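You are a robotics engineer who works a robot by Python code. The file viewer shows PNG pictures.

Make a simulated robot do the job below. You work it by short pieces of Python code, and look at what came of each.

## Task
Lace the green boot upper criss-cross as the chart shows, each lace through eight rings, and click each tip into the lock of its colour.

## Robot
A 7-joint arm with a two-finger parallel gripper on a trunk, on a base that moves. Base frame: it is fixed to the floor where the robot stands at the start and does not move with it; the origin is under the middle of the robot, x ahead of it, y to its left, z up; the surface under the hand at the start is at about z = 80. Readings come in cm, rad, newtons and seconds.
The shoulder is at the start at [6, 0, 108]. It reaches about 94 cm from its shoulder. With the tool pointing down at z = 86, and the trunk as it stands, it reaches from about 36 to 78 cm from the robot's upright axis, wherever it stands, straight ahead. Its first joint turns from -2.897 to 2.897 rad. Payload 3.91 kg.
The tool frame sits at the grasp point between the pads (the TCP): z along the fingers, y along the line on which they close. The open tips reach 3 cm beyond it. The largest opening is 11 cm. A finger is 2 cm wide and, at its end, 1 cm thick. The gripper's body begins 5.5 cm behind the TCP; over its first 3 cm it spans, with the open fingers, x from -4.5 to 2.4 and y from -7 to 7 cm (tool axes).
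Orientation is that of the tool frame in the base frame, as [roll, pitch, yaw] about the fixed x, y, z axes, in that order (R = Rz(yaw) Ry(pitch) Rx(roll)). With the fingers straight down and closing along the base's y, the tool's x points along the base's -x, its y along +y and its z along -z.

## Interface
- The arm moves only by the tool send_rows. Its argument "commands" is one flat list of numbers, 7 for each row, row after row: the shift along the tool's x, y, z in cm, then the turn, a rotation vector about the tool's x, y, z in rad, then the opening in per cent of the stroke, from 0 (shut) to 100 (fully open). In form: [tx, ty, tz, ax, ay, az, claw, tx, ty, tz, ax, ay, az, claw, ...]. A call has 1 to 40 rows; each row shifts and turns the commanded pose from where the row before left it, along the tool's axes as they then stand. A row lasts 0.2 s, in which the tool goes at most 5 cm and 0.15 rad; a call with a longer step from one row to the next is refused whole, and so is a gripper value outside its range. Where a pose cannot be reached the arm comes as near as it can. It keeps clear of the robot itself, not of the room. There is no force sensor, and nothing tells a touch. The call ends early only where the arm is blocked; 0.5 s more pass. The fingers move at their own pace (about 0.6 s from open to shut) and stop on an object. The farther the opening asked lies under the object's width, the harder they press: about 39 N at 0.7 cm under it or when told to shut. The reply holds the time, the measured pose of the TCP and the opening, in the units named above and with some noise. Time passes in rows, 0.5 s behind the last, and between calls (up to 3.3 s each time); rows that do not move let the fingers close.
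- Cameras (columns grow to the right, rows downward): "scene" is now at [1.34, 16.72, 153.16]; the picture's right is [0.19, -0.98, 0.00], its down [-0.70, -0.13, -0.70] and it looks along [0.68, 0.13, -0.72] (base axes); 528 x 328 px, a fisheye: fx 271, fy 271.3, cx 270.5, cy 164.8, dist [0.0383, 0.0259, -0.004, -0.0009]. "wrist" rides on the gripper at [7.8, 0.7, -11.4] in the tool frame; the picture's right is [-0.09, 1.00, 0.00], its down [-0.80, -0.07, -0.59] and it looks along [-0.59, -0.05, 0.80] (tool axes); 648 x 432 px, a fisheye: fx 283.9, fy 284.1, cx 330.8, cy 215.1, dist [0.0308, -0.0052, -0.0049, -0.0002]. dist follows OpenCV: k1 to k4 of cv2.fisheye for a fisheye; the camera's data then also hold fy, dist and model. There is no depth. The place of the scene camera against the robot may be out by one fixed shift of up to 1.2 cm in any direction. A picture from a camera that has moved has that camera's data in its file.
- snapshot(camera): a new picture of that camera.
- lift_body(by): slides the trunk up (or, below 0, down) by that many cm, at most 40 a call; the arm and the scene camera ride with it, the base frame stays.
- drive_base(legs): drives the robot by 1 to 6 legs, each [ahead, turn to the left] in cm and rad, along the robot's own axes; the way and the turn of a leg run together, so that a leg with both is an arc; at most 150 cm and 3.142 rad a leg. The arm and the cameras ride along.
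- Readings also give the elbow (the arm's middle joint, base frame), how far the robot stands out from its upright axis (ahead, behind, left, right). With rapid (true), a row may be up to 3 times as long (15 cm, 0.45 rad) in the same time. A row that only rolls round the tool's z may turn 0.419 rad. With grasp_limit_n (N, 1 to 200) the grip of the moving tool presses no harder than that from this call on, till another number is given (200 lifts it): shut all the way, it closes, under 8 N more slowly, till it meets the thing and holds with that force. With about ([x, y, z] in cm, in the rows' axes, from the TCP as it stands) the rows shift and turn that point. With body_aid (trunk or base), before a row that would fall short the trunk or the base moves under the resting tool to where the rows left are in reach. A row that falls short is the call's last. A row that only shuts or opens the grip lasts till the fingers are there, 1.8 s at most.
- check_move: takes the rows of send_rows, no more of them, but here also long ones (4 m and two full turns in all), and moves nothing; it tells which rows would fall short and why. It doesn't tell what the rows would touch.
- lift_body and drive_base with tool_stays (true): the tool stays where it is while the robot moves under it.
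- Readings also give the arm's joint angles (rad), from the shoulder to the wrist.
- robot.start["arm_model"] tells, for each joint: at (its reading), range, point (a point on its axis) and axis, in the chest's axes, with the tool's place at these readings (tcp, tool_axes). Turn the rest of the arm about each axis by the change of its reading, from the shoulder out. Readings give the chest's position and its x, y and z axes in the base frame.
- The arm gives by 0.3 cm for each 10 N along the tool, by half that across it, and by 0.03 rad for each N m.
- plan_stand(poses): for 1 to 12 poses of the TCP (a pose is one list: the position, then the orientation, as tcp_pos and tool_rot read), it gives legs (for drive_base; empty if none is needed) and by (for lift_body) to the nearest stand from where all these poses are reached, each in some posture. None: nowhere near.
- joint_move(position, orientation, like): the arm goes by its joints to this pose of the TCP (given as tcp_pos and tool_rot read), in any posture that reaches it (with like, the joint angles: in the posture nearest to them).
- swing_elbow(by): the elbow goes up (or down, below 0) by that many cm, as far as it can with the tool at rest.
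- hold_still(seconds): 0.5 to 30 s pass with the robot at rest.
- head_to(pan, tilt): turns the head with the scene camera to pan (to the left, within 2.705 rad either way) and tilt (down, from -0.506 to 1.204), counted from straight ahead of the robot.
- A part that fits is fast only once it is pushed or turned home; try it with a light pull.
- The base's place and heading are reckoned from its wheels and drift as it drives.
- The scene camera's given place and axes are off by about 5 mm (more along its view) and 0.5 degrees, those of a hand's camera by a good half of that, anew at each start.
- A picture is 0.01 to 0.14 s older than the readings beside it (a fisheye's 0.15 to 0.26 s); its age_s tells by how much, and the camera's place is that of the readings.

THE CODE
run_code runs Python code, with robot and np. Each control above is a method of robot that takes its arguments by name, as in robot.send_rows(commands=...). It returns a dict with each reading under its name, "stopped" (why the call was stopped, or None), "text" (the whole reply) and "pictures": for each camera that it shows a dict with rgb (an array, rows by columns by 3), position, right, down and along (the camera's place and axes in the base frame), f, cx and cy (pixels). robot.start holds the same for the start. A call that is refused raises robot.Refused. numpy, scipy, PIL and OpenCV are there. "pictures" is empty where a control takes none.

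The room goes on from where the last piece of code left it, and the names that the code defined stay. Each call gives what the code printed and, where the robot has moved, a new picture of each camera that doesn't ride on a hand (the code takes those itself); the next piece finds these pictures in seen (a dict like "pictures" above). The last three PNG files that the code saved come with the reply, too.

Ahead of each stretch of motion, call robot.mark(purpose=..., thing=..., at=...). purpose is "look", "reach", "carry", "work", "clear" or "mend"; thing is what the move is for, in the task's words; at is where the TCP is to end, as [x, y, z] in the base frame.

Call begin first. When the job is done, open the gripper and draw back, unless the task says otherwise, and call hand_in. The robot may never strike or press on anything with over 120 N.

Request:
begin()

```text
The code runs in /workdir/runs/start0.
t: 0.0
tcp_pos: [41.08, 1.59, 108.22]
tool_rot: [3.141, 0.0, 3.141]
width: 11.01
joint angles: [-0.126, 0.017, -0.082, 2.169, 0.002, 0.955, 0.044]
elbow: [10.48, 0.2, 145.76]
trunk travel left (down, up): [-52.5, 8.5]
robot x, y, heading: [-0.12, 0.22, 0.003]
stands out: [45.8, 25.0, 25.8, 25.8]
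chest position: [-0.07, 0.07, 108.05]
chest axes: [[1.0, 0.0, 0.0], [0.0, 1.0, -0.0001], [0.0, 0.0001, 1.0]]
head pan, tilt: [0.188, 0.799]
at 0 s; pictures: scene
```

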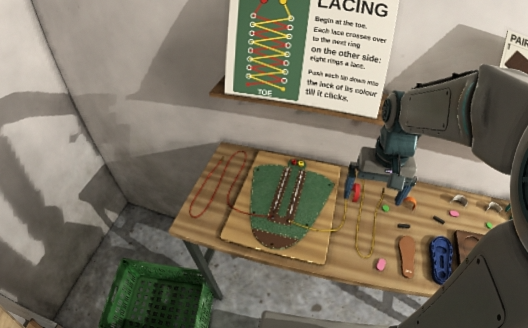

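```python
import numpy as np, cv2
from PIL import Image
print({k:v for k,v in robot.start.items() if k not in ('pictures','text')})
s=robot.snapshot(camera='scene'); w=robot.snapshot(camera='wrist')
print(s['text']); print(w['text'])
print({k:v for k,v in w['pictures']['wrist'].items() if k!='rgb'})
def save(name,rgb,box=None,z=2):
    im=Image.fromarray(np.ascontiguousarray(rgb).astype(np.uint8))
    if box: im=im.crop(box)
    im=im.resize((int(im.width*z),int(im.height*z)),Image.BICUBIC); im.save(name)
save('a.png',s['pictures']['scene']['rgb'],(200,0,420,130),5)
save('b.png',s['pictures']['scene']['rgb'],(170,130,420,290),5)
save('c.png',w['pictures']['wrist']['rgb'],None,2)
```

```text
{'stopped': None, 't': 0.0, 'tcp_pos': [41.08, 1.59, 108.22], 'tool_rot': [3.141, 0.0, 3.141], 'width': 11.01, 'joint angles': [-0.126, 0.017, -0.082, 2.169, 0.002, 0.955, 0.044], 'elbow': [10.48, 0.2, 145.76], 'trunk travel left (down, up)': [-52.5, 8.5], 'robot x, y, heading': [-0.12, 0.22, 0.003], 'stands out': [45.8, 25.0, 25.8, 25.8], 'chest position': [-0.07, 0.07, 108.05], 'chest axes': [[1.0, 0.0, 0.0], [0.0, 1.0, -0.0001], [0.0, 0.0001, 1.0]], 'head pan, tilt': [0.188, 0.799], 'arm_model': {'at': [-0.12584, 0.01763, -0.08151, 2.16979, 0.00175, 0.95417, 0.04328], 'range': [[-2.86234, 2.86234], [-1.46608, 2.05949], [-2.56563, 2.56563], [0.03491, 2.56563], [-2.86234, 2.86234], [-2.00713, 2.00713], [-3.00197, 3.00197]], 'point': [[6.0, -0.01, -15.99], [6.0, -0.01, 0.01], [6.2, 0.02, 11.4], [10.44, 0.24, 37.93], [21.75, 0.74, 34.54], [41.15, 1.58, 20.78], [41.15, 1.58, 13.78]], 'axis': [[0.0, 0.0001, -1.0], [-0.1255, 0.9921, 0.0001], [0.0175, 0.0021, 0.9998], [-0.0442, 0.999, -0.0014], [0.815, 0.0353, -0.5783], [-0.0432, 0.9991, 0.0001], [0.0, 0.0001, -1.0]], 'slides': [False, False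, False, False, False, False, False], 'tcp': [41.15, 1.58, 0.28], 'tool_axes': [[-1.0, 0.0001, 0.0], [0.0001, 1.0, 0.0001], [0.0, 0.0001, -1.0]]}}
taken
taken
{'position': array([ 33.23,   2.27, 119.64]), 'right': array([ 8.88e-02,  9.96e-01, -3.00e-04]), 'down': array([ 0.8012, -0.0713,  0.5941]), 'along': array([ 0.5918, -0.0529, -0.8044]), 'f': 283.9, 'cx': 330.8, 'cy': 215.1, 'fy': 284.1, 'dist': array([ 0.0308, -0.0052, -0.0049, -0.0002]), 'model': 'fisheye', 'age_s': 0.203}
at 0 s; pictures: a.png, b.png, c.png
```

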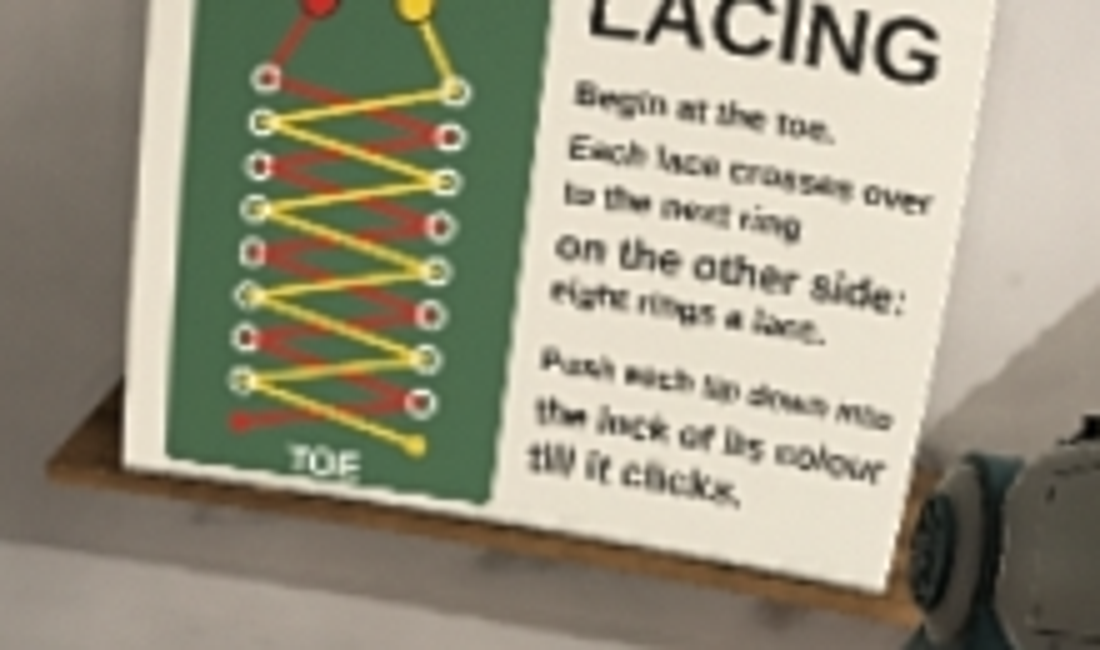

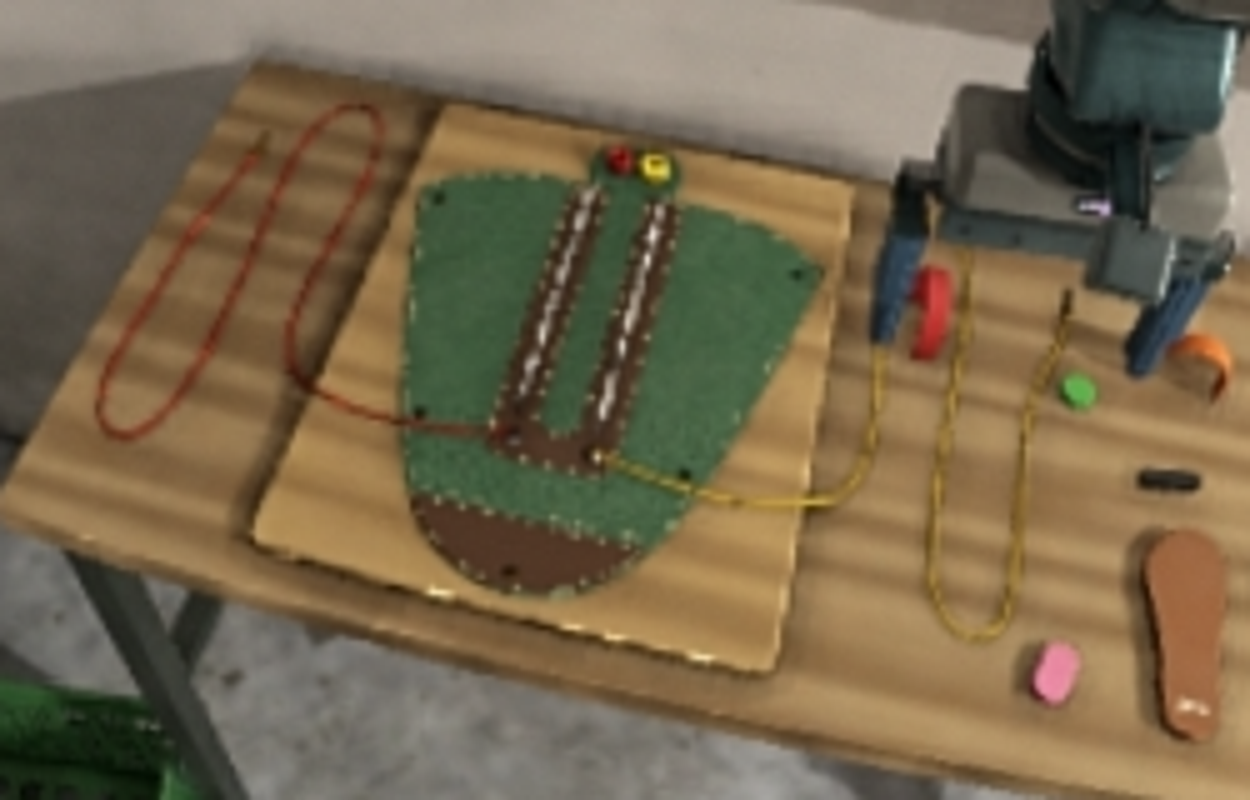

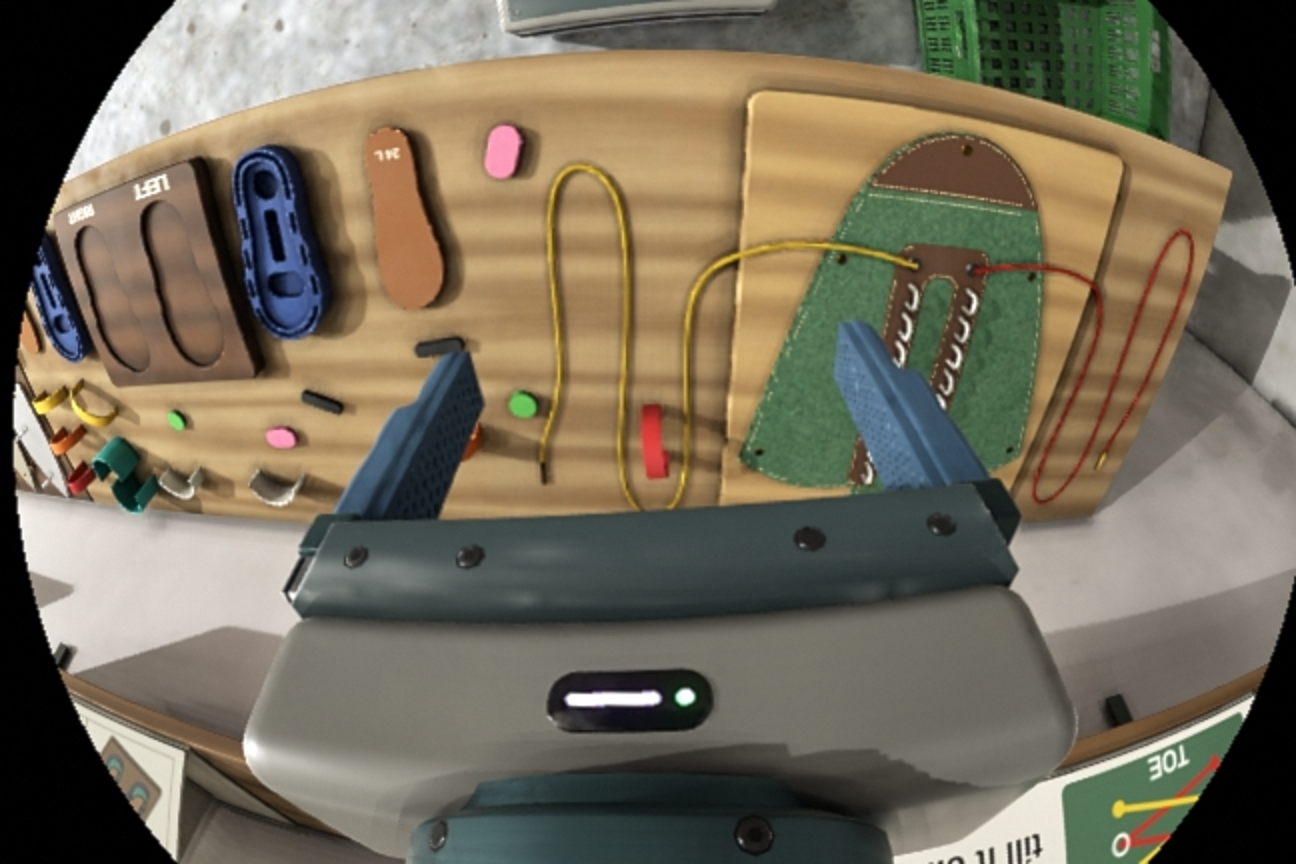

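```python
from scipy.spatial.transform import Rotation as Rot
def ray(p,u,v):
    x=(u-p['cx'])/p['f']; y=(v-p['cy'])/p.get('fy',p['f'])
    td=np.hypot(x,y); k=p['dist']; t=td
    for _ in range(20):
        f=t*(1+k[0]*t**2+k[1]*t**4+k[2]*t**6+k[3]*t**8)-td
        t-=f/(1+3*k[0]*t**2+5*k[1]*t**4+7*k[2]*t**6+9*k[3]*t**8)
    s=np.sin(t)/max(td,1e-9)
    d=np.array(p['right'])*x*s+np.array(p['down'])*y*s+np.array(p['along'])*np.cos(t)
    return d/np.linalg.norm(d)
def proj(p,P):
    P=np.asarray(P,float); D=P-np.array(p['position'])
    x=D@np.array(p['right']); y=D@np.array(p['down']); z=D@np.array(p['along'])
    r=np.hypot(x,y); t=np.arctan2(r,z); k=p['dist']
    td=t*(1+k[0]*t**2+k[1]*t**4+k[2]*t**6+k[3]*t**8)
    r=np.maximum(r,1e-9)
    return np.stack([p['cx']+p['f']*td*x/r, p['cy']+p.get('fy',p['f'])*td*y/r],-1)
def onz(p,u,v,z):
    d=ray(p,u,v); o=np.array(p['position']); return o+d*(z-o[2])/d[2]
def tri(obs):
    A=np.zeros((3,3)); b=np.zeros(3)
    for p,u,v in obs:
        d=ray(p,u,v); M=np.eye(3)-np.outer(d,d); A+=M; b+=M@np.array(p['position'])
    X=np.linalg.solve(A,b)
    return X,[np.round(proj(p,X)-[u,v],1) for p,u,v in obs]
def snap(cam,n=4):
    ps=[robot.snapshot(camera=cam)['pictures'][cam] for _ in range(n)]
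    p=dict(ps[-1]); p['rgb']=np.mean([q['rgb'].astype(np.float32) for q in ps],0)
    for k in ('position','right','down','along'): p[k]=np.mean([q[k] for q in ps],0)
    return p
def ortho(p,x0,x1,y0,y1,z,res=20):
    xs=np.arange(x1,x0,-1/res); ys=np.arange(y1,y0,-1/res)
    X,Y=np.meshgrid(xs,ys,indexing='ij')
    uv=proj(p,np.stack([X,Y,np.full_like(X,z)],-1)).astype(np.float32)
    im=cv2.remap(p['rgb'].astype(np.float32),uv[...,0],uv[...,1],cv2.INTER_CUBIC)
    return np.clip(im,0,255).astype(np.uint8)
def grid(im,x0,x1,y0,y1,res,step=5):
    im=im.copy()
    for x in np.arange(np.ceil(x0/step)*step,x1,step):
        r=int((x1-x)*res); cv2.line(im,(0,r),(12,r),(255,255,255),1); cv2.putText(im,f'{x:g}',(14,r+4),0,0.4,(255,255,255),1)
        for y in np.arange(np.ceil(y0/step)*step,y1,step):
            c=int((y1-y)*res); cv2.circle(im,(c,r),1,(0,255,255),-1)
    for y in np.arange(np.ceil(y0/step)*step,y1,step):
        c=int((y1-y)*res); cv2.line(im,(c,0),(c,12),(255,255,255),1); cv2.putText(im,f'{y:g}',(c-8,24),0,0.4,(255,255,255),1)
    return im
S0=snap('scene',6); W0=snap('wrist',6)
print({k:v for k,v in S0.items() if k!='rgb'})
def sp(x,y): return (S0,170+(x+.5)/5-.5,130+(y+.5)/5-.5)
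def wp(x,y): return (W0,(x+.5)/2-.5,(y+.5)/2-.5)
for n,a,b in [('toe tack',(510,571),(966,150)),('tackL',(420,412),(1032,276)),('tackR',(685,474),(841,258)),('tack farL',(439,198),(1009,450)),('tack farR',(797,273),(759,452)),('green',(1078,391),(523,404)),('pink',(1057,671),(503,151)),('red tip',(264,137),(1099,468)),('yel tip',(1068,291),(545,482)),('anchor y',(597,456),(914,264)),('anchor r',(510,433),(974,269)),('board near R',(775,668),(752,94)),('board nearL',(255,538),(1120,157))]:
    print(n,*tri([sp(*a),wp(*b)]))
Image.fromarray(grid(ortho(W0,25,75,-25,70,80.5,14),25,75,-25,70,14)).save('a.png')
Image.fromarray(grid(ortho(S0,25,75,-25,70,80.5,14),25,75,-25,70,14)).save('b.png')
save('c.png',W0['rgb'],(400,110,520,260),8)
```

```text
{'position': array([  1.34,  16.72, 153.16]), 'right': array([ 1.871e-01, -9.823e-01,  1.000e-04]), 'down': array([-0.7047, -0.1343, -0.6966]), 'along': array([ 0.6844,  0.1303, -0.7174]), 'f': 271.0, 'cx': 270.5, 'cy': 164.8, 'fy': 271.3, 'dist': array([ 0.0383,  0.0259, -0.004 , -0.0009]), 'model': 'fisheye', 'age_s': 0.196}
toe tack [39.021819   23.64179697 80.05934455] [array([-0.3, -0.6]), array([-0.8, -1.1])]
tackL [49.0038081  31.37073848 80.3427729 ] [array([-0. , -0.2]), array([-0.2, -0.4])]
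tackR [47.29414935 14.04145673 80.66657278] [array([-0.2, -0.4]), array([-0.6, -0.8])]
tack farL [67.89805662 34.3326328  80.06122807] [array([-0. ,  0.1]), array([0. , 0.1])]
tack farR [64.16444353  7.8969385  81.6455414 ] [array([-0. , -0.1]), array([-0. , -0.2])]
green [ 58.91524052 -12.53413457  79.2733784 ] [array([-1. , -0.3]), array([-2. , -0.1])]
pink [37.74195973 -9.92018952 78.67410322] [array([-1.4, -0.3]), array([-3. ,  0.1])]
red tip [72.8390276  49.72553906 79.04766863] [array([ 0. , -0.3]), array([-0.1, -0.4])]
yel tip [57.38426816 -7.97506377 91.33256297] [array([-0.5, -0.7]), array([-1.3, -1.4])]
anchor y [47.62627386 19.71589127 80.96782755] [array([-0.3, -0.9]), array([-1. , -1.6])]
anchor r [48.33808246 25.33383998 80.64695849] [array([-0.1, -0.3]), array([-0.3, -0.5])]
board near R [35.29283276  7.60236131 80.27273553] [array([-1.1, -1. ]), array([-2.7, -1.6])]
board nearL [38.17627392 39.39384386 79.65804524] [array([-0.1, -0.2]), array([-0.2, -0.4])]
at 0 s; pictures: a.png, b.png, c.png
```

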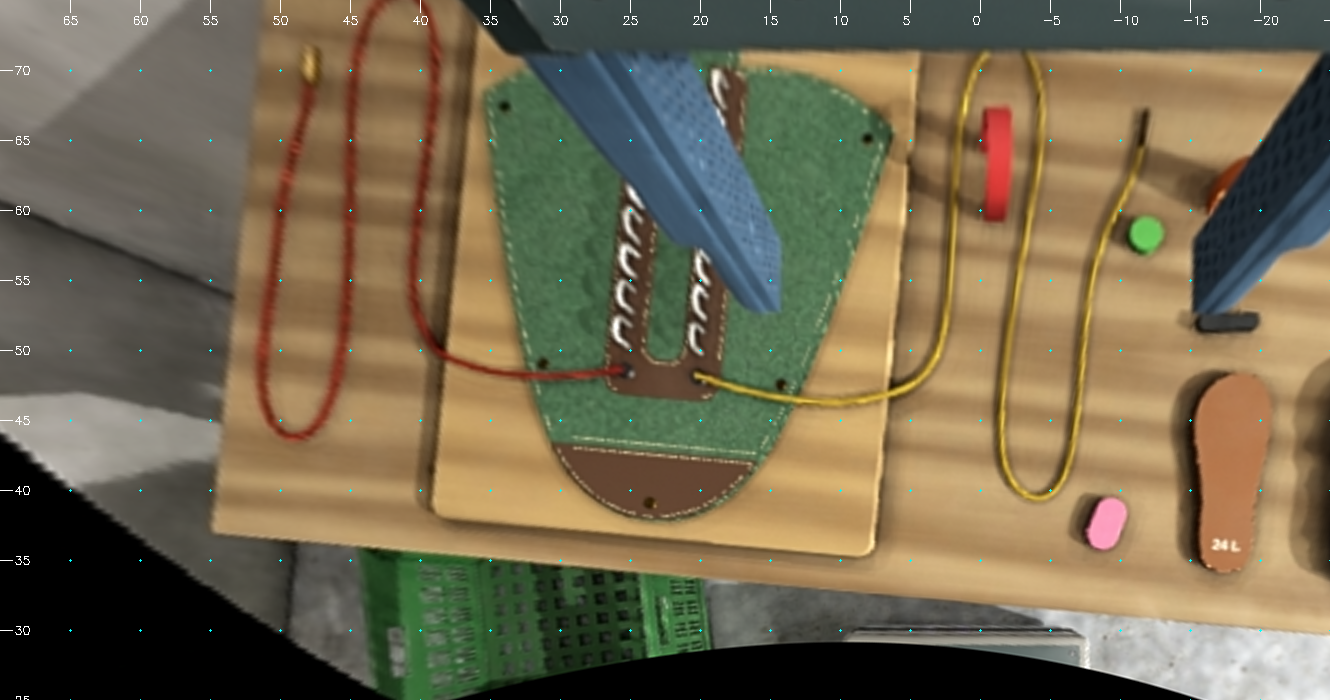

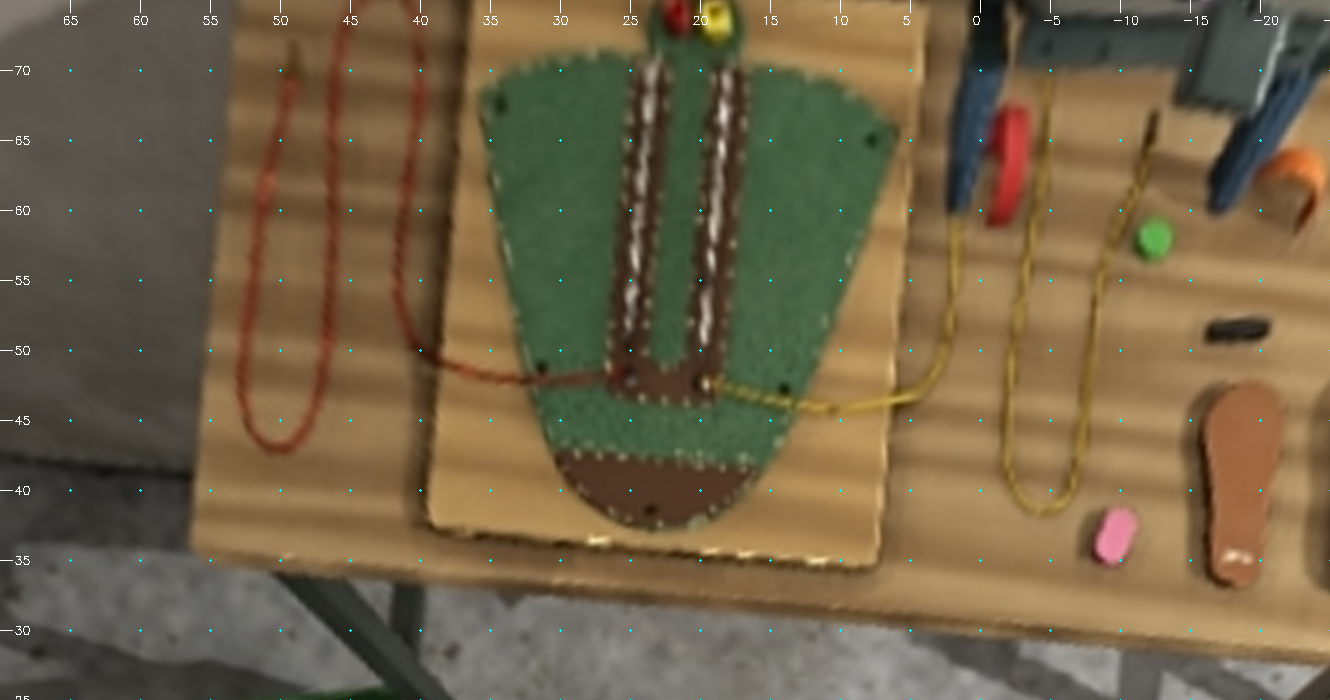

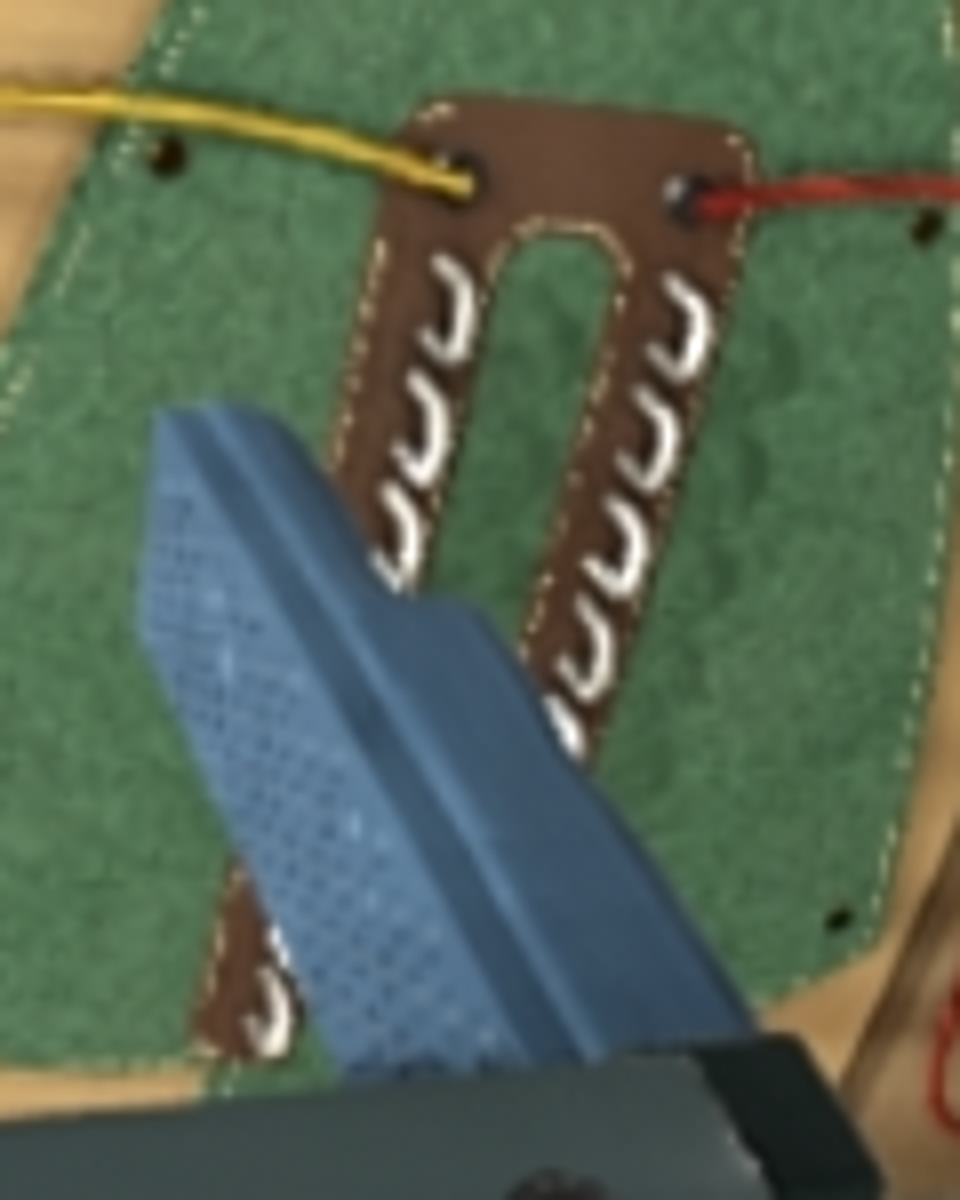

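```python
import time, datetime
save('a.png',S0['rgb'],None,2.5)
for n,uv,z in [('floor corner',(130,204),0),('floor wall L',(0,290),0),('floor wall back',(175,213),0),('table far L',(221,142),79),('table near L',(169,232),79),('table far R',(500,196),79),('table near R',(430,293),79),('leg',(219,297),0),('crate',(123,259),15),('crate',(203,271),15),('base front',(262,312),30)]:
    print(n,onz(S0,*uv,z).round(1))
# shelf front edge from two planes
def plane(p,a,b):
    n=np.cross(ray(p,*a),ray(p,*b)); n/=np.linalg.norm(n); return n,n@p['position']
n1,d1=plane(S0,(210,94),(383,124)); n2,d2=plane(W0,(646,332),(535,379))
for y in (0,20,40):
    print('shelf',np.linalg.solve(np.array([n1,n2,[0,1,0]]),[d1,d2,y]).round(1))
print('chart anchor red',tri([(S0,247.6,84),(W0,607,381)]),'yellow',tri([(S0,282.6,88.6),(W0,559,404)]))
save('b.png',W0['rgb'],(250,200,350,265),10)
save('c.png',W0['rgb'],(500,200,600,265),10)
print(robot.start['text'])
```

```text
floor corner [ 87.8 139.9   0. ]
floor wall L [-10.9 210.9   0. ]
floor wall back [ 88.9 101.3   0. ]
table far L [81.3 53.1 79. ]
table near L [36.3 56.7 79. ]
table far R [ 72.2 -68.6  79. ]
table near R [ 29.2 -25.8  79. ]
leg [39.8 53.7  0. ]
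crate [ 41.7 112.1  15. ]
crate [48.  62.7 15. ]
base front [29.6 25.9 30. ]
shelf [ 61.2   0.  112. ]
shelf [ 63.2  20.  112. ]
shelf [ 65.2  40.  112. ]
chart anchor red (array([ 66.4378138 ,  35.74142329, 115.87201931]), [array([-0.3,  0.5]), array([-0.5,  1.2])]) yellow (array([ 65.50448246,  25.73418681, 115.91516929]), [array([-0.5,  0.6]), array([-0.8,  1.7])])
t: 0.0
tcp_pos: [41.08, 1.59, 108.22]
tool_rot: [3.141, 0.0, 3.141]
width: 11.01
joint angles: [-0.126, 0.017, -0.082, 2.169, 0.002, 0.955, 0.044]
elbow: [10.48, 0.2, 145.76]
trunk travel left (down, up): [-52.5, 8.5]
robot x, y, heading: [-0.12, 0.22, 0.003]
stands out: [45.8, 25.0, 25.8, 25.8]
chest position: [-0.07, 0.07, 108.05]
chest axes: [[1.0, 0.0, 0.0], [0.0, 1.0, -0.0001], [0.0, 0.0001, 1.0]]
head pan, tilt: [0.188, 0.799]
at 0 s; pictures: a.png, b.png, c.png
```

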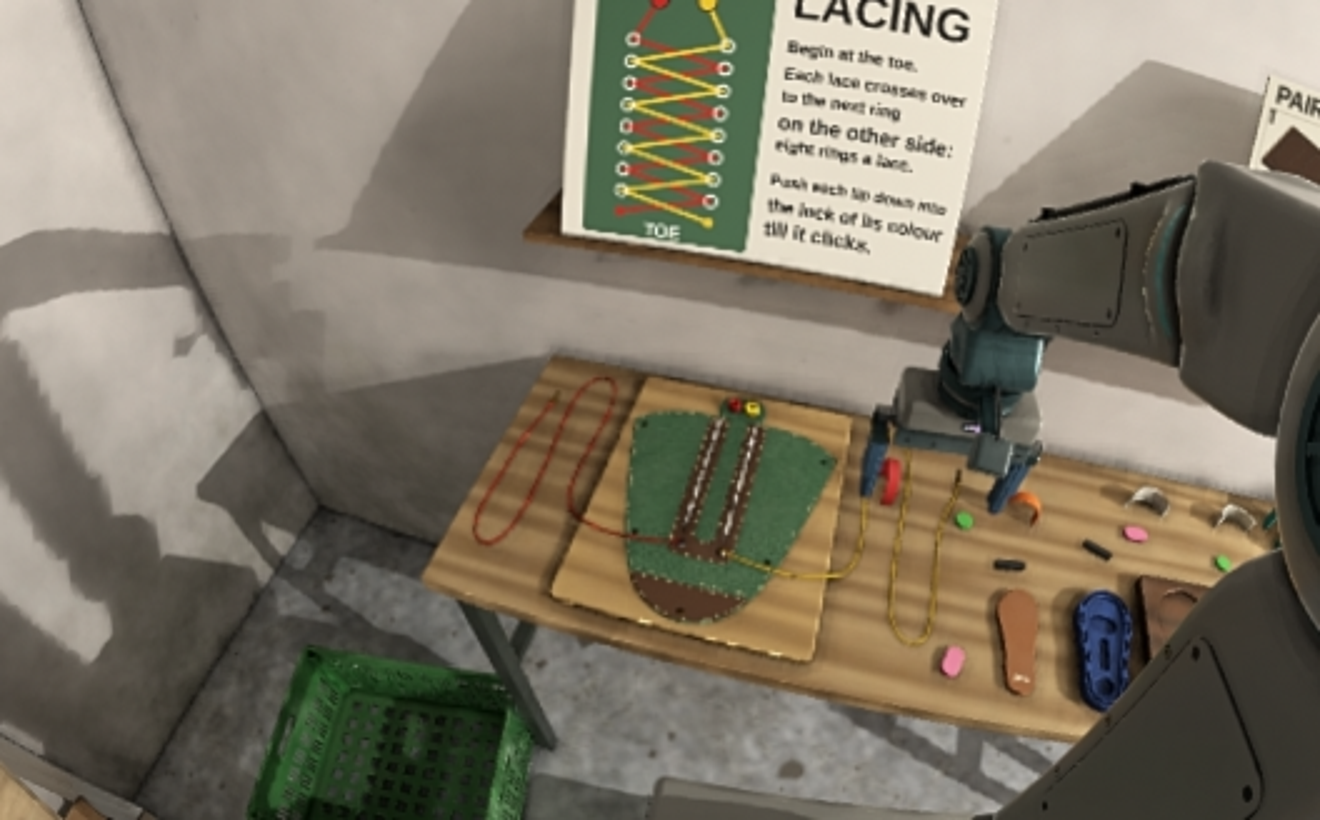

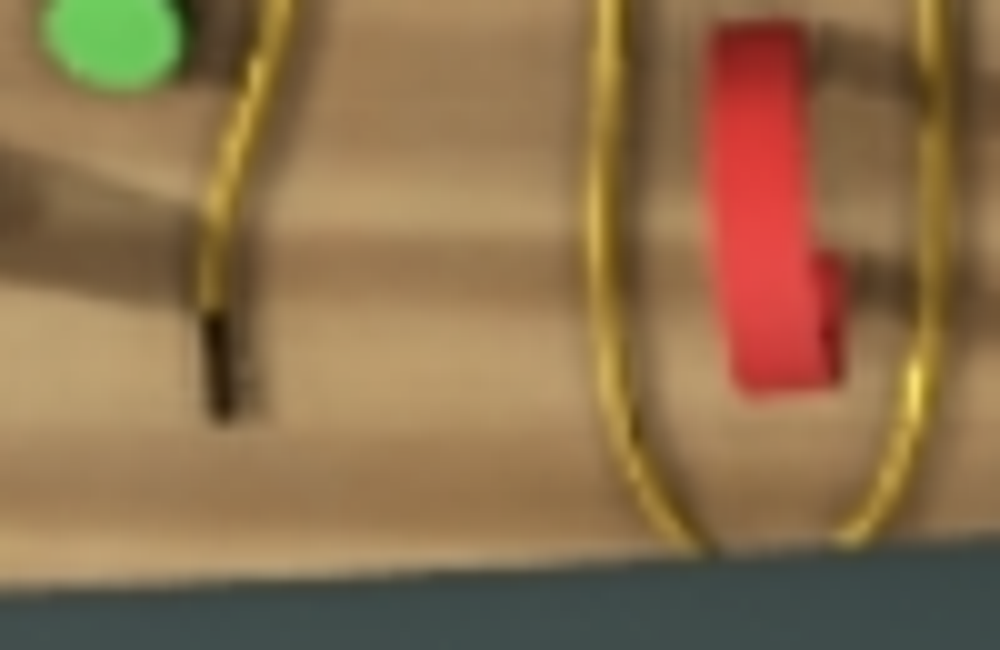

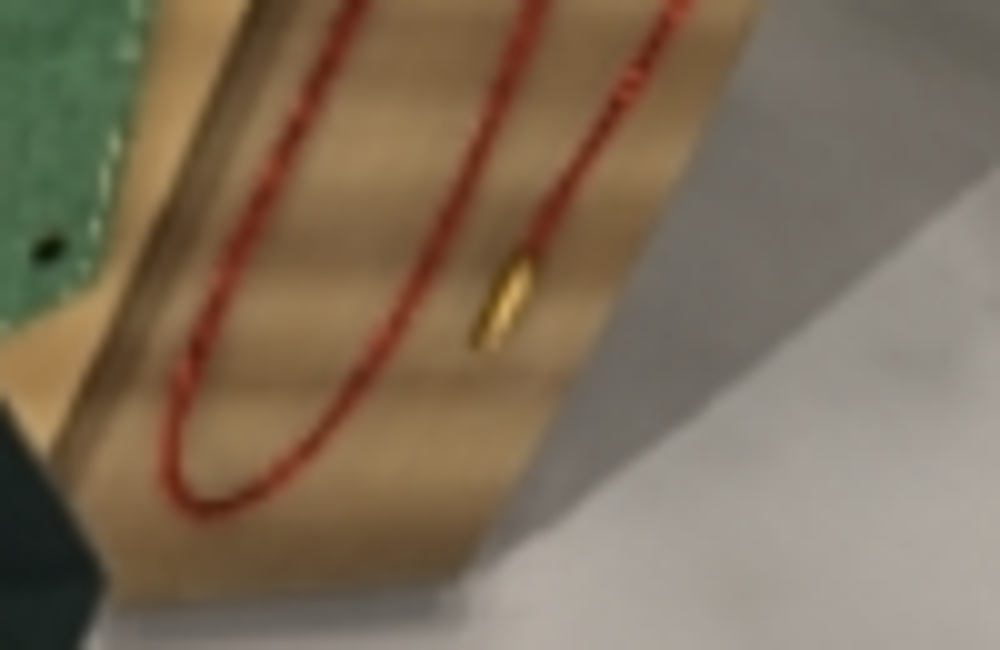

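```python
im=np.clip(cv2.resize(S0['rgb'][60:220,340:528],None,fx=5,fy=5,interpolation=cv2.INTER_CUBIC),0,255).astype(np.uint8)
am=robot.start['arm_model']; ch=np.array(robot.start['chest position'])
for P in am['point'][3:]:
    P=np.array(P)+ch; uv=(proj(S0,P)-[340,60]+.5)*5
    d=np.linalg.norm(P-S0['position'])
    for r in (4,6): cv2.circle(im,tuple(uv.astype(int)),int(r/d*271*5*1.03),(255,255,0),1)
    cv2.circle(im,tuple(uv.astype(int)),3,(255,0,0),-1)
Image.fromarray(im).save('a.png')
robot.mark(purpose='look',thing='floor on the way to the boot upper',at=[41.1,1.6,108.2])
r=robot.head_to(pan=1.6,tilt=1.2); print(r['text'])
S1=snap('scene',2); save('b.png',S1['rgb'],None,2); print({k:v for k,v in S1.items() if k!='rgb'})
```

```text
t: 1.9
tcp_pos: [41.08, 1.59, 108.22]
tool_rot: [3.141, 0.0, 3.141]
width: 11.01
joint angles: [-0.126, 0.017, -0.082, 2.169, 0.002, 0.955, 0.044]
elbow: [10.48, 0.2, 145.76]
trunk travel left (down, up): [-52.5, 8.5]
robot x, y, heading: [-0.12, 0.22, 0.003]
stands out: [45.8, 25.0, 25.8, 25.8]
chest position: [-0.07, 0.07, 108.05]
chest axes: [[1.0, 0.0, 0.0], [0.0, 1.0, -0.0001], [0.0, 0.0001, 1.0]]
head pan, tilt: [1.6, 1.199]
{'position': array([ -7.83,  21.18, 150.07]), 'right': array([0.9996, 0.0291, 0.    ]), 'down': array([ 0.0271, -0.931 , -0.364 ]), 'along': array([-0.0106,  0.3638, -0.9314]), 'f': 271.0, 'cx': 270.5, 'cy': 164.8, 'fy': 271.3, 'dist': array([ 0.0383,  0.0259, -0.004 , -0.0009]), 'model': 'fisheye', 'age_s': 0.195}
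at 2 s; pictures: scene, a.png, b.png
```

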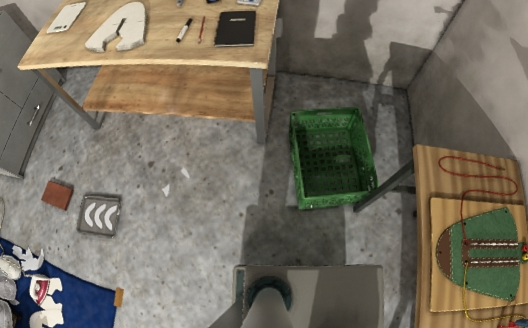

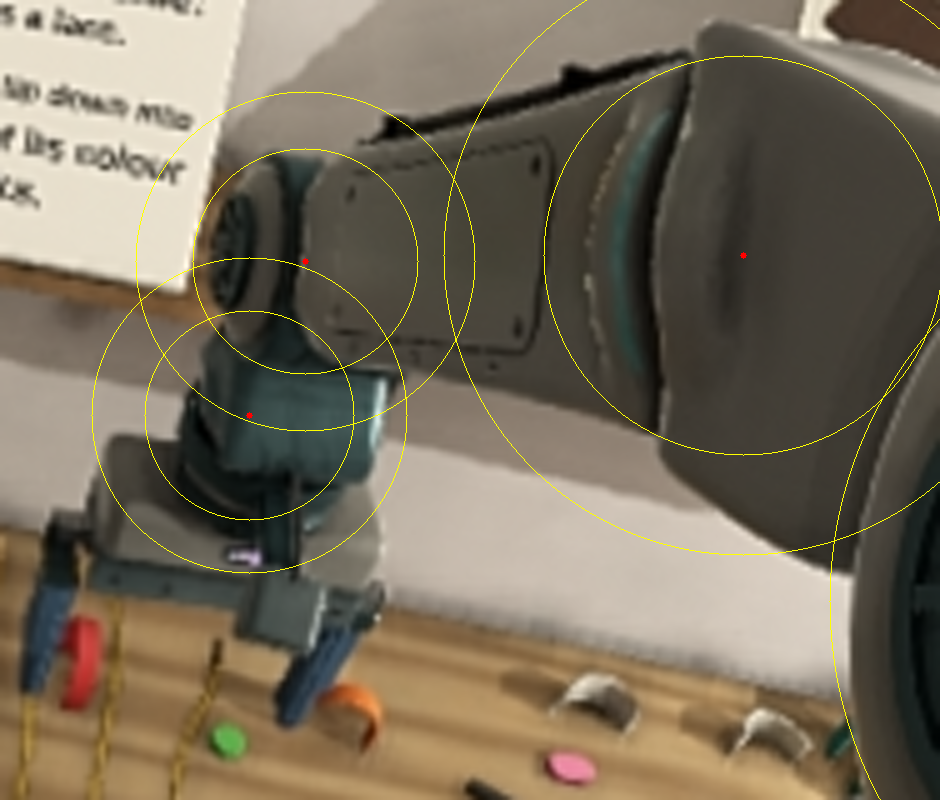

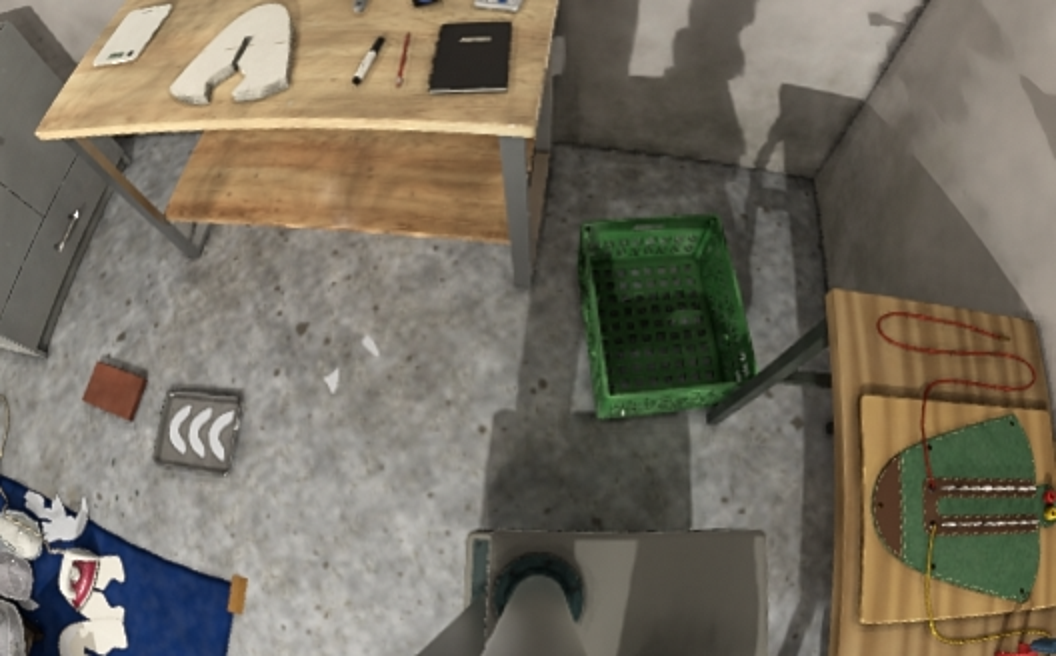

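```python
for n,uv,z in [('crate near L',(299,209),0),('crate top near L',(299,203),15),('crate top near L',(299,203),25),('leg',(356,211),0),('bench leg',(262,143),0),('bench corner',(266,67),75),('base corner',(382,266),25),('base corner',(234,266),25),('corner',(408,90),0),('wall',(412,140),0)]:
    print(n,onz(S1,*uv,z).round(1))
print(tri([(S1,299,203),(S0,171/2.5*0+0,0)]) if False else '')
AM=robot.start['arm_model']
Q0=np.array(AM['at']); PT=np.array(AM['point']); AX=np.array(AM['axis']); AX/=np.linalg.norm(AX,axis=1)[:,None]; RNG=np.array(AM['range'])
def fk(q):
    R=np.eye(3); t=np.zeros(3); pts=[]; axs=[]
    for i in range(7):
        p=R@PT[i]+t; a=R@AX[i]; pts.append(p); axs.append(a)
        Ri=Rot.from_rotvec(a*(q[i]-Q0[i])).as_matrix()
        R=Ri@R; t=Ri@(t-p)+p
    return R@np.array(AM['tcp'])+t, R@np.array(AM['tool_axes']).T, np.array(pts), np.array(axs)
from scipy.optimize import least_squares
def ik(P,Rm,chest,head=0,q0=None):
    Rc=Rot.from_euler('z',head).as_matrix()
    Pl=Rc.T@(np.array(P)-chest); Rl=Rc.T@Rm
    q0=Q0 if q0 is None else np.clip(q0,RNG[:,0]+1e-3,RNG[:,1]-1e-3)
    def f(q):
        p,R,_,_=fk(q); return np.r_[p-Pl,30*Rot.from_matrix(R@Rl.T).as_rotvec(),0.3*q[2],0.01*(q-q0)]
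    s=least_squares(f,q0,bounds=(RNG[:,0],RNG[:,1]))
    p,R,pts,_=fk(s.x)
    return s.x,np.linalg.norm(s.fun[:6]),pts@Rc.T+chest
def toolR(yaw,pitch=0,roll=0):
    # yaw: heading of tool +x (camera side); pitch>0: tool +x raised; roll about tool x
    return Rot.from_euler('z',yaw).as_matrix()@Rot.from_euler('y',-pitch).as_matrix()@Rot.from_euler('x',np.pi+roll).as_matrix()
print(toolR(np.pi).round(2))
for cz in (108,98,90):
  for P,yaw in [((70,48,82.2),0.2),((65,-11,82.2),-0.2),((69,27,84),1.47),((69,14,84),-1.67),((50,22,84),1.47),((40,22,90),1.47)]:
    q,e,pts=ik(P,toolR(yaw),np.array([5,16,cz]),-0.1,np.r_[Q0[:6],(-1 if yaw>0 else 1)*2.0])
    d=pts[4]-pts[5]
    print(cz,P,q.round(2),round(e,2),'elbow',pts[3].round(0),'slope',np.degrees(np.arcsin(d[2]/np.linalg.norm(d))).round(0))
```

```text
crate near L [ 7.3 53.5  0. ]
crate top near L [ 5.8 53.4 15. ]
crate top near L [ 4.8 51.  25. ]
leg [40.7 52.6  0. ]
bench leg [-15.2  94.    0. ]
bench corner [-11.4  88.4  75. ]
base corner [44.5 20.6 25. ]
base corner [-24.3  20.7  25. ]
corner [ 91.5 142.7   0. ]
wall [ 85.2 100.5   0. ]

[[-1.  0.  0.]
 [ 0.  1.  0.]
 [ 0.  0. -1.]]
108 (70, 48, 82.2) [-0.6   1.17  0.    1.   -0.    0.97 -2.84] 0.0 elbow [ 43.  33. 119.] slope 34.0
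108 (65, -11, 82.2) [ 0.35  0.98 -0.    1.42  0.    0.74  2.89] 0.0 elbow [ 41.   1. 126.] slope 48.0
108 (69, 27, 84) [ 0.26  1.07  0.87  1.87 -1.57  0.77 -3.  ] 11.55 elbow [ 44.   6. 124.] slope 43.0
108 (69, 14, 84) [ 0.08  0.92  0.23  1.52  2.86 -0.73  1.84] 0.0 elbow [ 43.  10. 128.] slope 48.0
108 (50, 22, 84) [ 0.54  1.01  1.04  2.31 -1.57  0.85 -3.  ] 4.3 elbow [ 40.  -2. 126.] slope 43.0
108 (40, 22, 90) [ 0.79  1.84  1.79  2.52 -1.56  1.92 -3.  ] 0.31 elbow [ 37. -11.  99.] slope -20.0
98 (70, 48, 82.2) [-0.6   1.02  0.    1.01 -0.    1.12 -2.84] 0.0 elbow [ 41.  32. 115.] slope 26.0
98 (65, -11, 82.2) [ 0.35  0.82 -0.    1.42  0.    0.91  2.89] 0.0 elbow [ 38.   2. 121.] slope 38.0
98 (69, 27, 84) [ 0.45  1.29  1.44  1.86 -1.57  1.36 -3.  ] 13.45 elbow [ 44.  -1. 108.] slope 12.0
98 (69, 14, 84) [ 0.13  0.76  0.32  1.51  2.86 -0.91  1.84] 0.0 elbow [ 39.  10. 123.] slope 38.0
98 (50, 22, 84) [ 0.63  1.78  1.92  2.27 -1.53  2.01 -3.  ] 4.95 elbow [41. -7. 91.] slope -23.0
98 (40, 22, 90) [ 0.78  1.54  2.    2.44 -1.22  1.82 -3.  ] 0.01 elbow [ 38. -12. 101.] slope -14.0
90 (70, 48, 82.2) [-0.6   0.94  0.    0.93 -0.    1.27 -2.84] 0.0 elbow [ 40.  31. 109.] slope 17.0
90 (65, -11, 82.2) [ 0.35  0.71 -0.    1.36  0.    1.07  2.89] 0.0 elbow [ 36.   3. 116.] slope 29.0
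90 (69, 27, 84) [ 0.4   1.54  1.9   1.77 -1.57  1.89 -3.  ] 14.21 elbow [46.  0. 92.] slope -18.0
90 (69, 14, 84) [ 0.18  0.67  0.4   1.44  2.86 -1.09  1.84] 0.0 elbow [ 37.   9. 118.] slope 28.0
90 (50, 22, 84) [ 0.62  1.63  2.05  2.2  -1.34  2.01 -3.  ] 4.39 elbow [42. -7. 89.] slope -24.0
90 (40, 22, 90) [ 0.75  1.44  2.18  2.32 -1.03  1.9  -3.  ] 0.01 elbow [ 38. -11.  97.] slope -19.0
at 2 s; pictures: none, as the robot has not moved
```

```python
robot.mark(purpose='reach',thing='red lace tip: stand in front of the boot upper',at=[45.5,13,108.2])
r=robot.drive_base(legs=[[2,1.45],[13.5,0],[2,-1.55]]); print(r['text'])
r=robot.head_to(pan=0.0,tilt=0.8); print(r['text'])
S2=snap('scene',6); W2=snap('wrist',6); R2=r
save('a.png',S2['rgb'],None,2.5); save('b.png',W2['rgb'],None,2)
print({k:v for k,v in S2.items() if k!='rgb'})
```

```text
t: 10.5
tcp_pos: [45.62, 12.88, 108.23]
tool_rot: [3.141, 0.001, 3.04]
width: 11.01
joint angles: [-0.126, 0.017, -0.08, 2.169, 0.002, 0.955, 0.044]
elbow: [14.51, 14.74, 146.08]
trunk travel left (down, up): [-52.5, 8.5]
robot x, y, heading: [4.33, 15.67, -0.101]
stands out: [45.7, 25.4, 25.8, 25.8]
chest position: [4.52, 15.41, 108.06]
chest axes: [[0.9948, -0.1016, 0.0002], [0.1016, 0.9948, -0.0002], [-0.0002, 0.0002, 1.0]]
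head pan, tilt: [1.6, 1.199]
t: 12.6
tcp_pos: [45.64, 12.86, 108.22]
tool_rot: [3.141, 0.001, 3.04]
width: 11.01
joint angles: [-0.126, 0.017, -0.08, 2.169, 0.002, 0.955, 0.044]
elbow: [14.51, 14.74, 146.08]
trunk travel left (down, up): [-52.5, 8.5]
robot x, y, heading: [4.33, 15.67, -0.101]
stands out: [45.8, 25.4, 25.8, 25.8]
chest position: [4.54, 15.39, 108.06]
chest axes: [[0.9949, -0.1013, 0.0], [0.1013, 0.9949, -0.0001], [0.0, 0.0001, 1.0]]
head pan, tilt: [0.0, 0.799]
{'position': array([  7.54,  30.18, 153.17]), 'right': array([-1.010e-01, -9.949e-01,  1.000e-04]), 'down': array([-0.7131,  0.0724, -0.6973]), 'along': array([ 0.6938, -0.0705, -0.7167]), 'f': 271.0, 'cx': 270.5, 'cy': 164.8, 'fy': 271.3, 'dist': array([ 0.0383,  0.0259, -0.004 , -0.0009]), 'model': 'fisheye', 'age_s': 0.172}
at 13 s; pictures: scene, a.png, b.png
```

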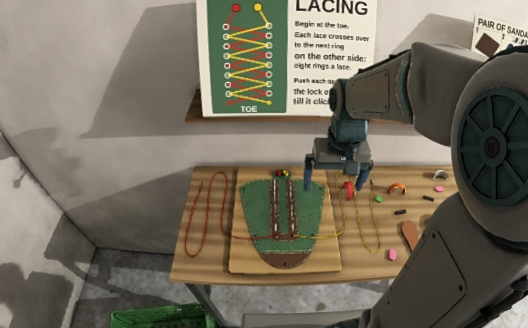

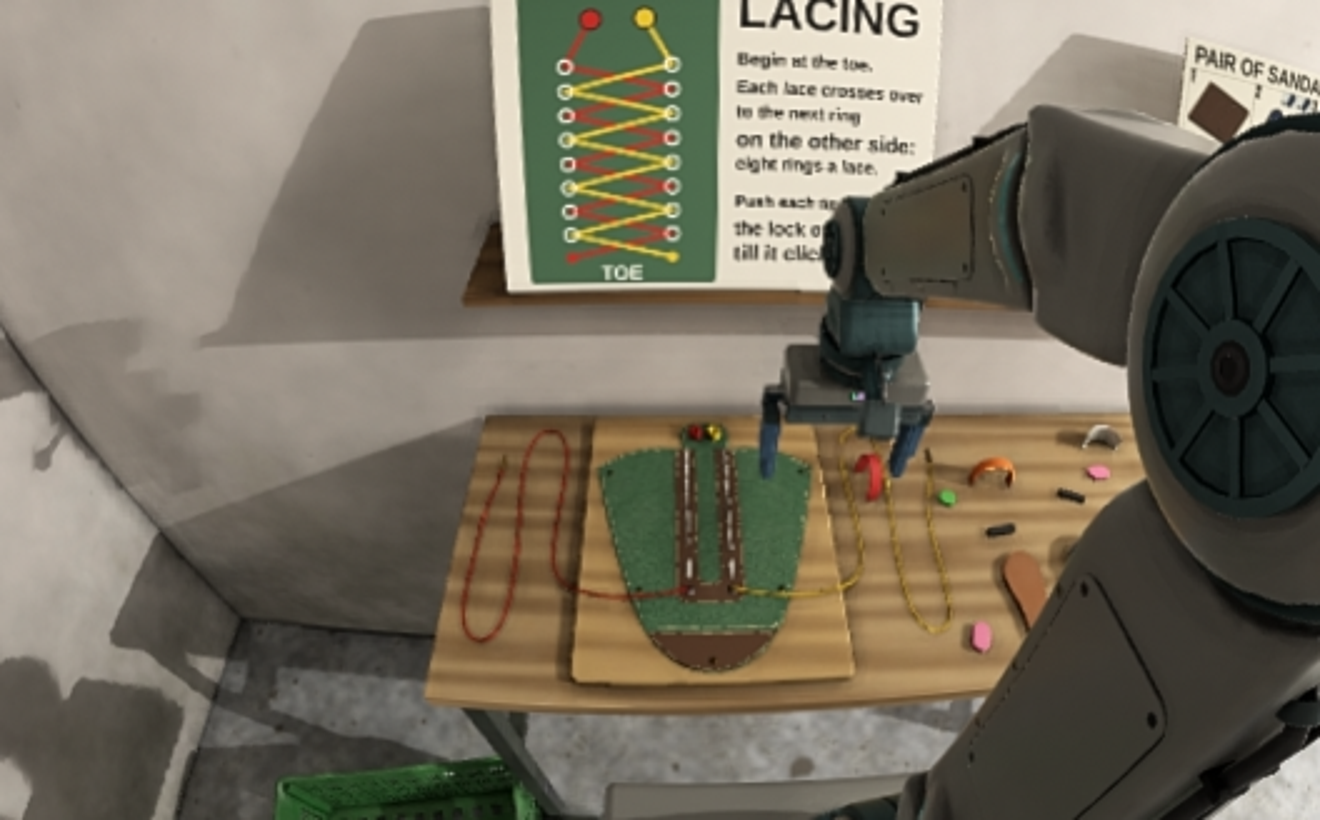

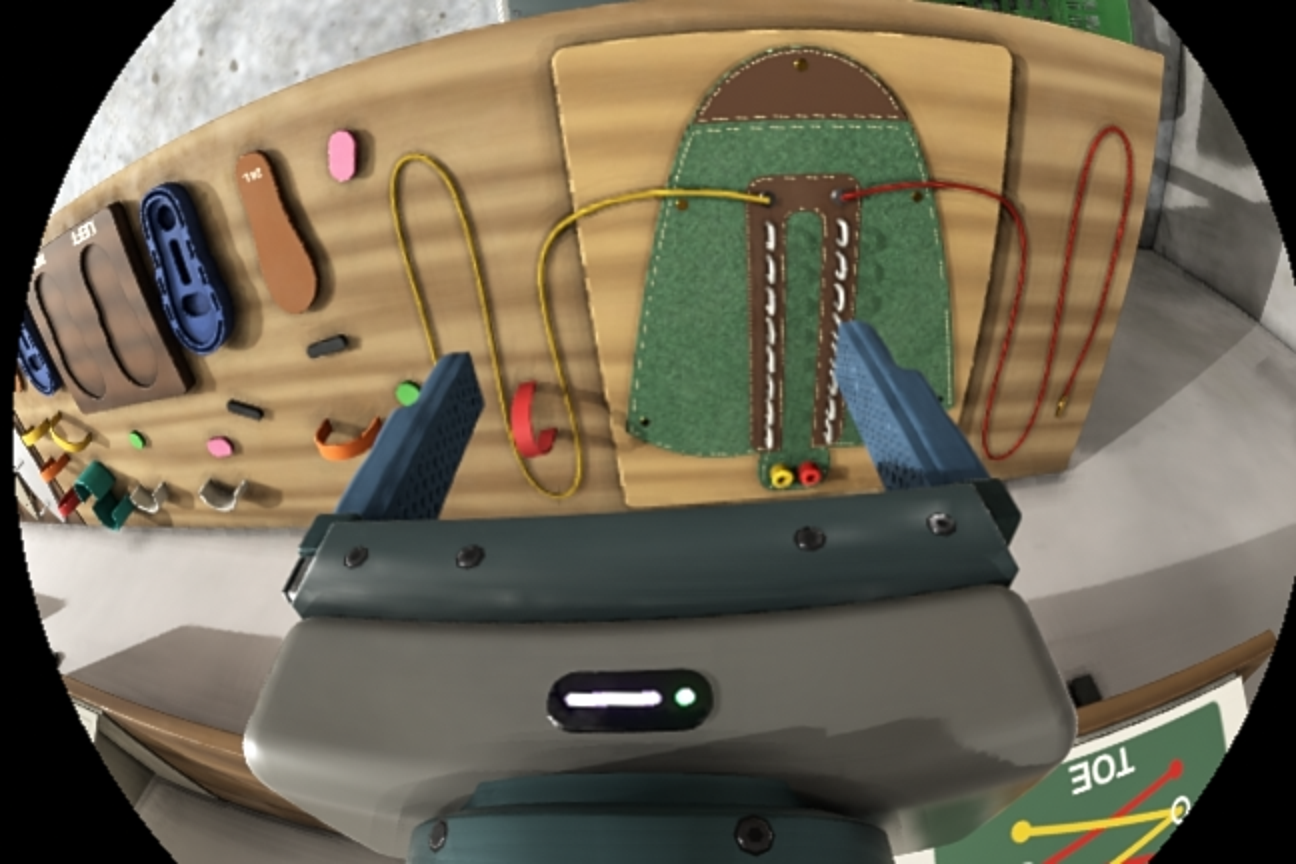

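```python
def w2(x,y): return (W2,(x+.5)/2-.5,(y+.5)/2-.5)
def s2(x,y): return (S2,(x+.5)/2.5-.5,(y+.5)/2.5-.5)
def s0(x,y): return (S0,(x+.5)/2.5-.5,(y+.5)/2.5-.5)
np.set_printoptions(precision=2,suppress=True,linewidth=160)
for n,o in [('toe tack',[wp(966,150),w2(800,64)]),('tackL',[wp(1032,276),w2(917,197)]),('tackR',[wp(841,258),w2(681,203)]),('tack farR',[wp(759,452),w2(644,422)]),
 ('red tip',[wp(1099,468),w2(1060,414)]),('green',[wp(523,404),w2(408,393)]),
 ('shelf corner',[s2(463,304),s0(524,237),w2(1269,630)]),('chart red',[s2(572,259),s0(620,211),w2(1176,768),wp(1214,762)]),('chart yel',[s2(673,257),s0(708,223),w2(1021,832),wp(1118,808)]),
 ('chart corner',[s2(508,292),s0(562,233),w2(1240,679)]),('table far L',[s2(486,416),s0(553,356),w2(1069,472),wp(1097,516)]),('table near L',[s2(426,696),s0(423,578),w2(1163,56),wp(1231,172)]),
 ('ylock',[s2(714,432),w2(780,476),sp(655,163)]),('rlock',[s2(696,432),w2(809,474),sp(620,157)]),('bracket',[w2(1083,678),wp(1113,697)])]:
    print(n,*tri(o))
save('a.png',W2['rgb'],(360,80,450,255),7)
save('b.png',W2['rgb'],(500,290,648,400),7)
save('c.png',S2['rgb'],(170,80,330,200),7)
```

```text
toe tack [39.03 23.   81.48] [array([-0.2,  0.5]), array([ 0.1, -0.6])]
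tackL [48.79 30.54 81.48] [array([-0.4,  1. ]), array([ 0.3, -1.2])]
tackR [47.19 13.88 81.48] [array([-0.1,  0.4]), array([ 0.1, -0.4])]
tack farR [64.08  7.85 81.93] [array([-0.1,  0.5]), array([ 0.1, -0.5])]
red tip [71.02 47.32 81.19] [array([-0.2,  0.5]), array([ 0.1, -0.5])]
green [ 57.75 -11.49  81.28] [array([-0. ,  0.3]), array([ 0. , -0.2])]
shelf corner [ 66.94  47.68 110.97] [array([-1.3,  0.1]), array([1.2, 0.8]), array([0.5, 1.6])]
chart red [ 66.1   35.24 115.94] [array([-1.3,  0.4]), array([1. , 0.9]), array([1.2, 0.3]), array([-0.9,  2.1])]
chart yel [ 64.89  25.16 116.08] [array([-1.6,  0.6]), array([1. , 1.1]), array([0.7, 1. ]), array([-1.1,  3. ])]
chart corner [ 65.8   42.17 112.91] [array([-1. , -0.3]), array([1.3, 0. ]), array([ 1. , -1.2])]
table far L [80.62 52.45 79.88] [array([-0.5,  0.3]), array([ 0.9, -0.4]), array([ 1.3, -1.2]), array([-0.7,  0.4])]
table near L [37.16 57.08 78.46] [array([-1.2, -0.8]), array([ 0.7, -0.5]), array([-0.3, -1.6]), array([-0.8, -1. ])]
ylock [70.93 18.58 83.45] [array([-0.2, -0.3]), array([1.5, 0.1]), array([0.7, 0.6])]
rlock [71.31 21.13 83.29] [array([-0.3, -0.3]), array([ 1.4, -0.1]), array([0.9, 0.4])]
bracket [ 79.33  40.12 103.72] [array([-0. , -0.7]), array([-0. ,  0.6])]
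at 13 s; pictures: a.png, b.png, c.png
```

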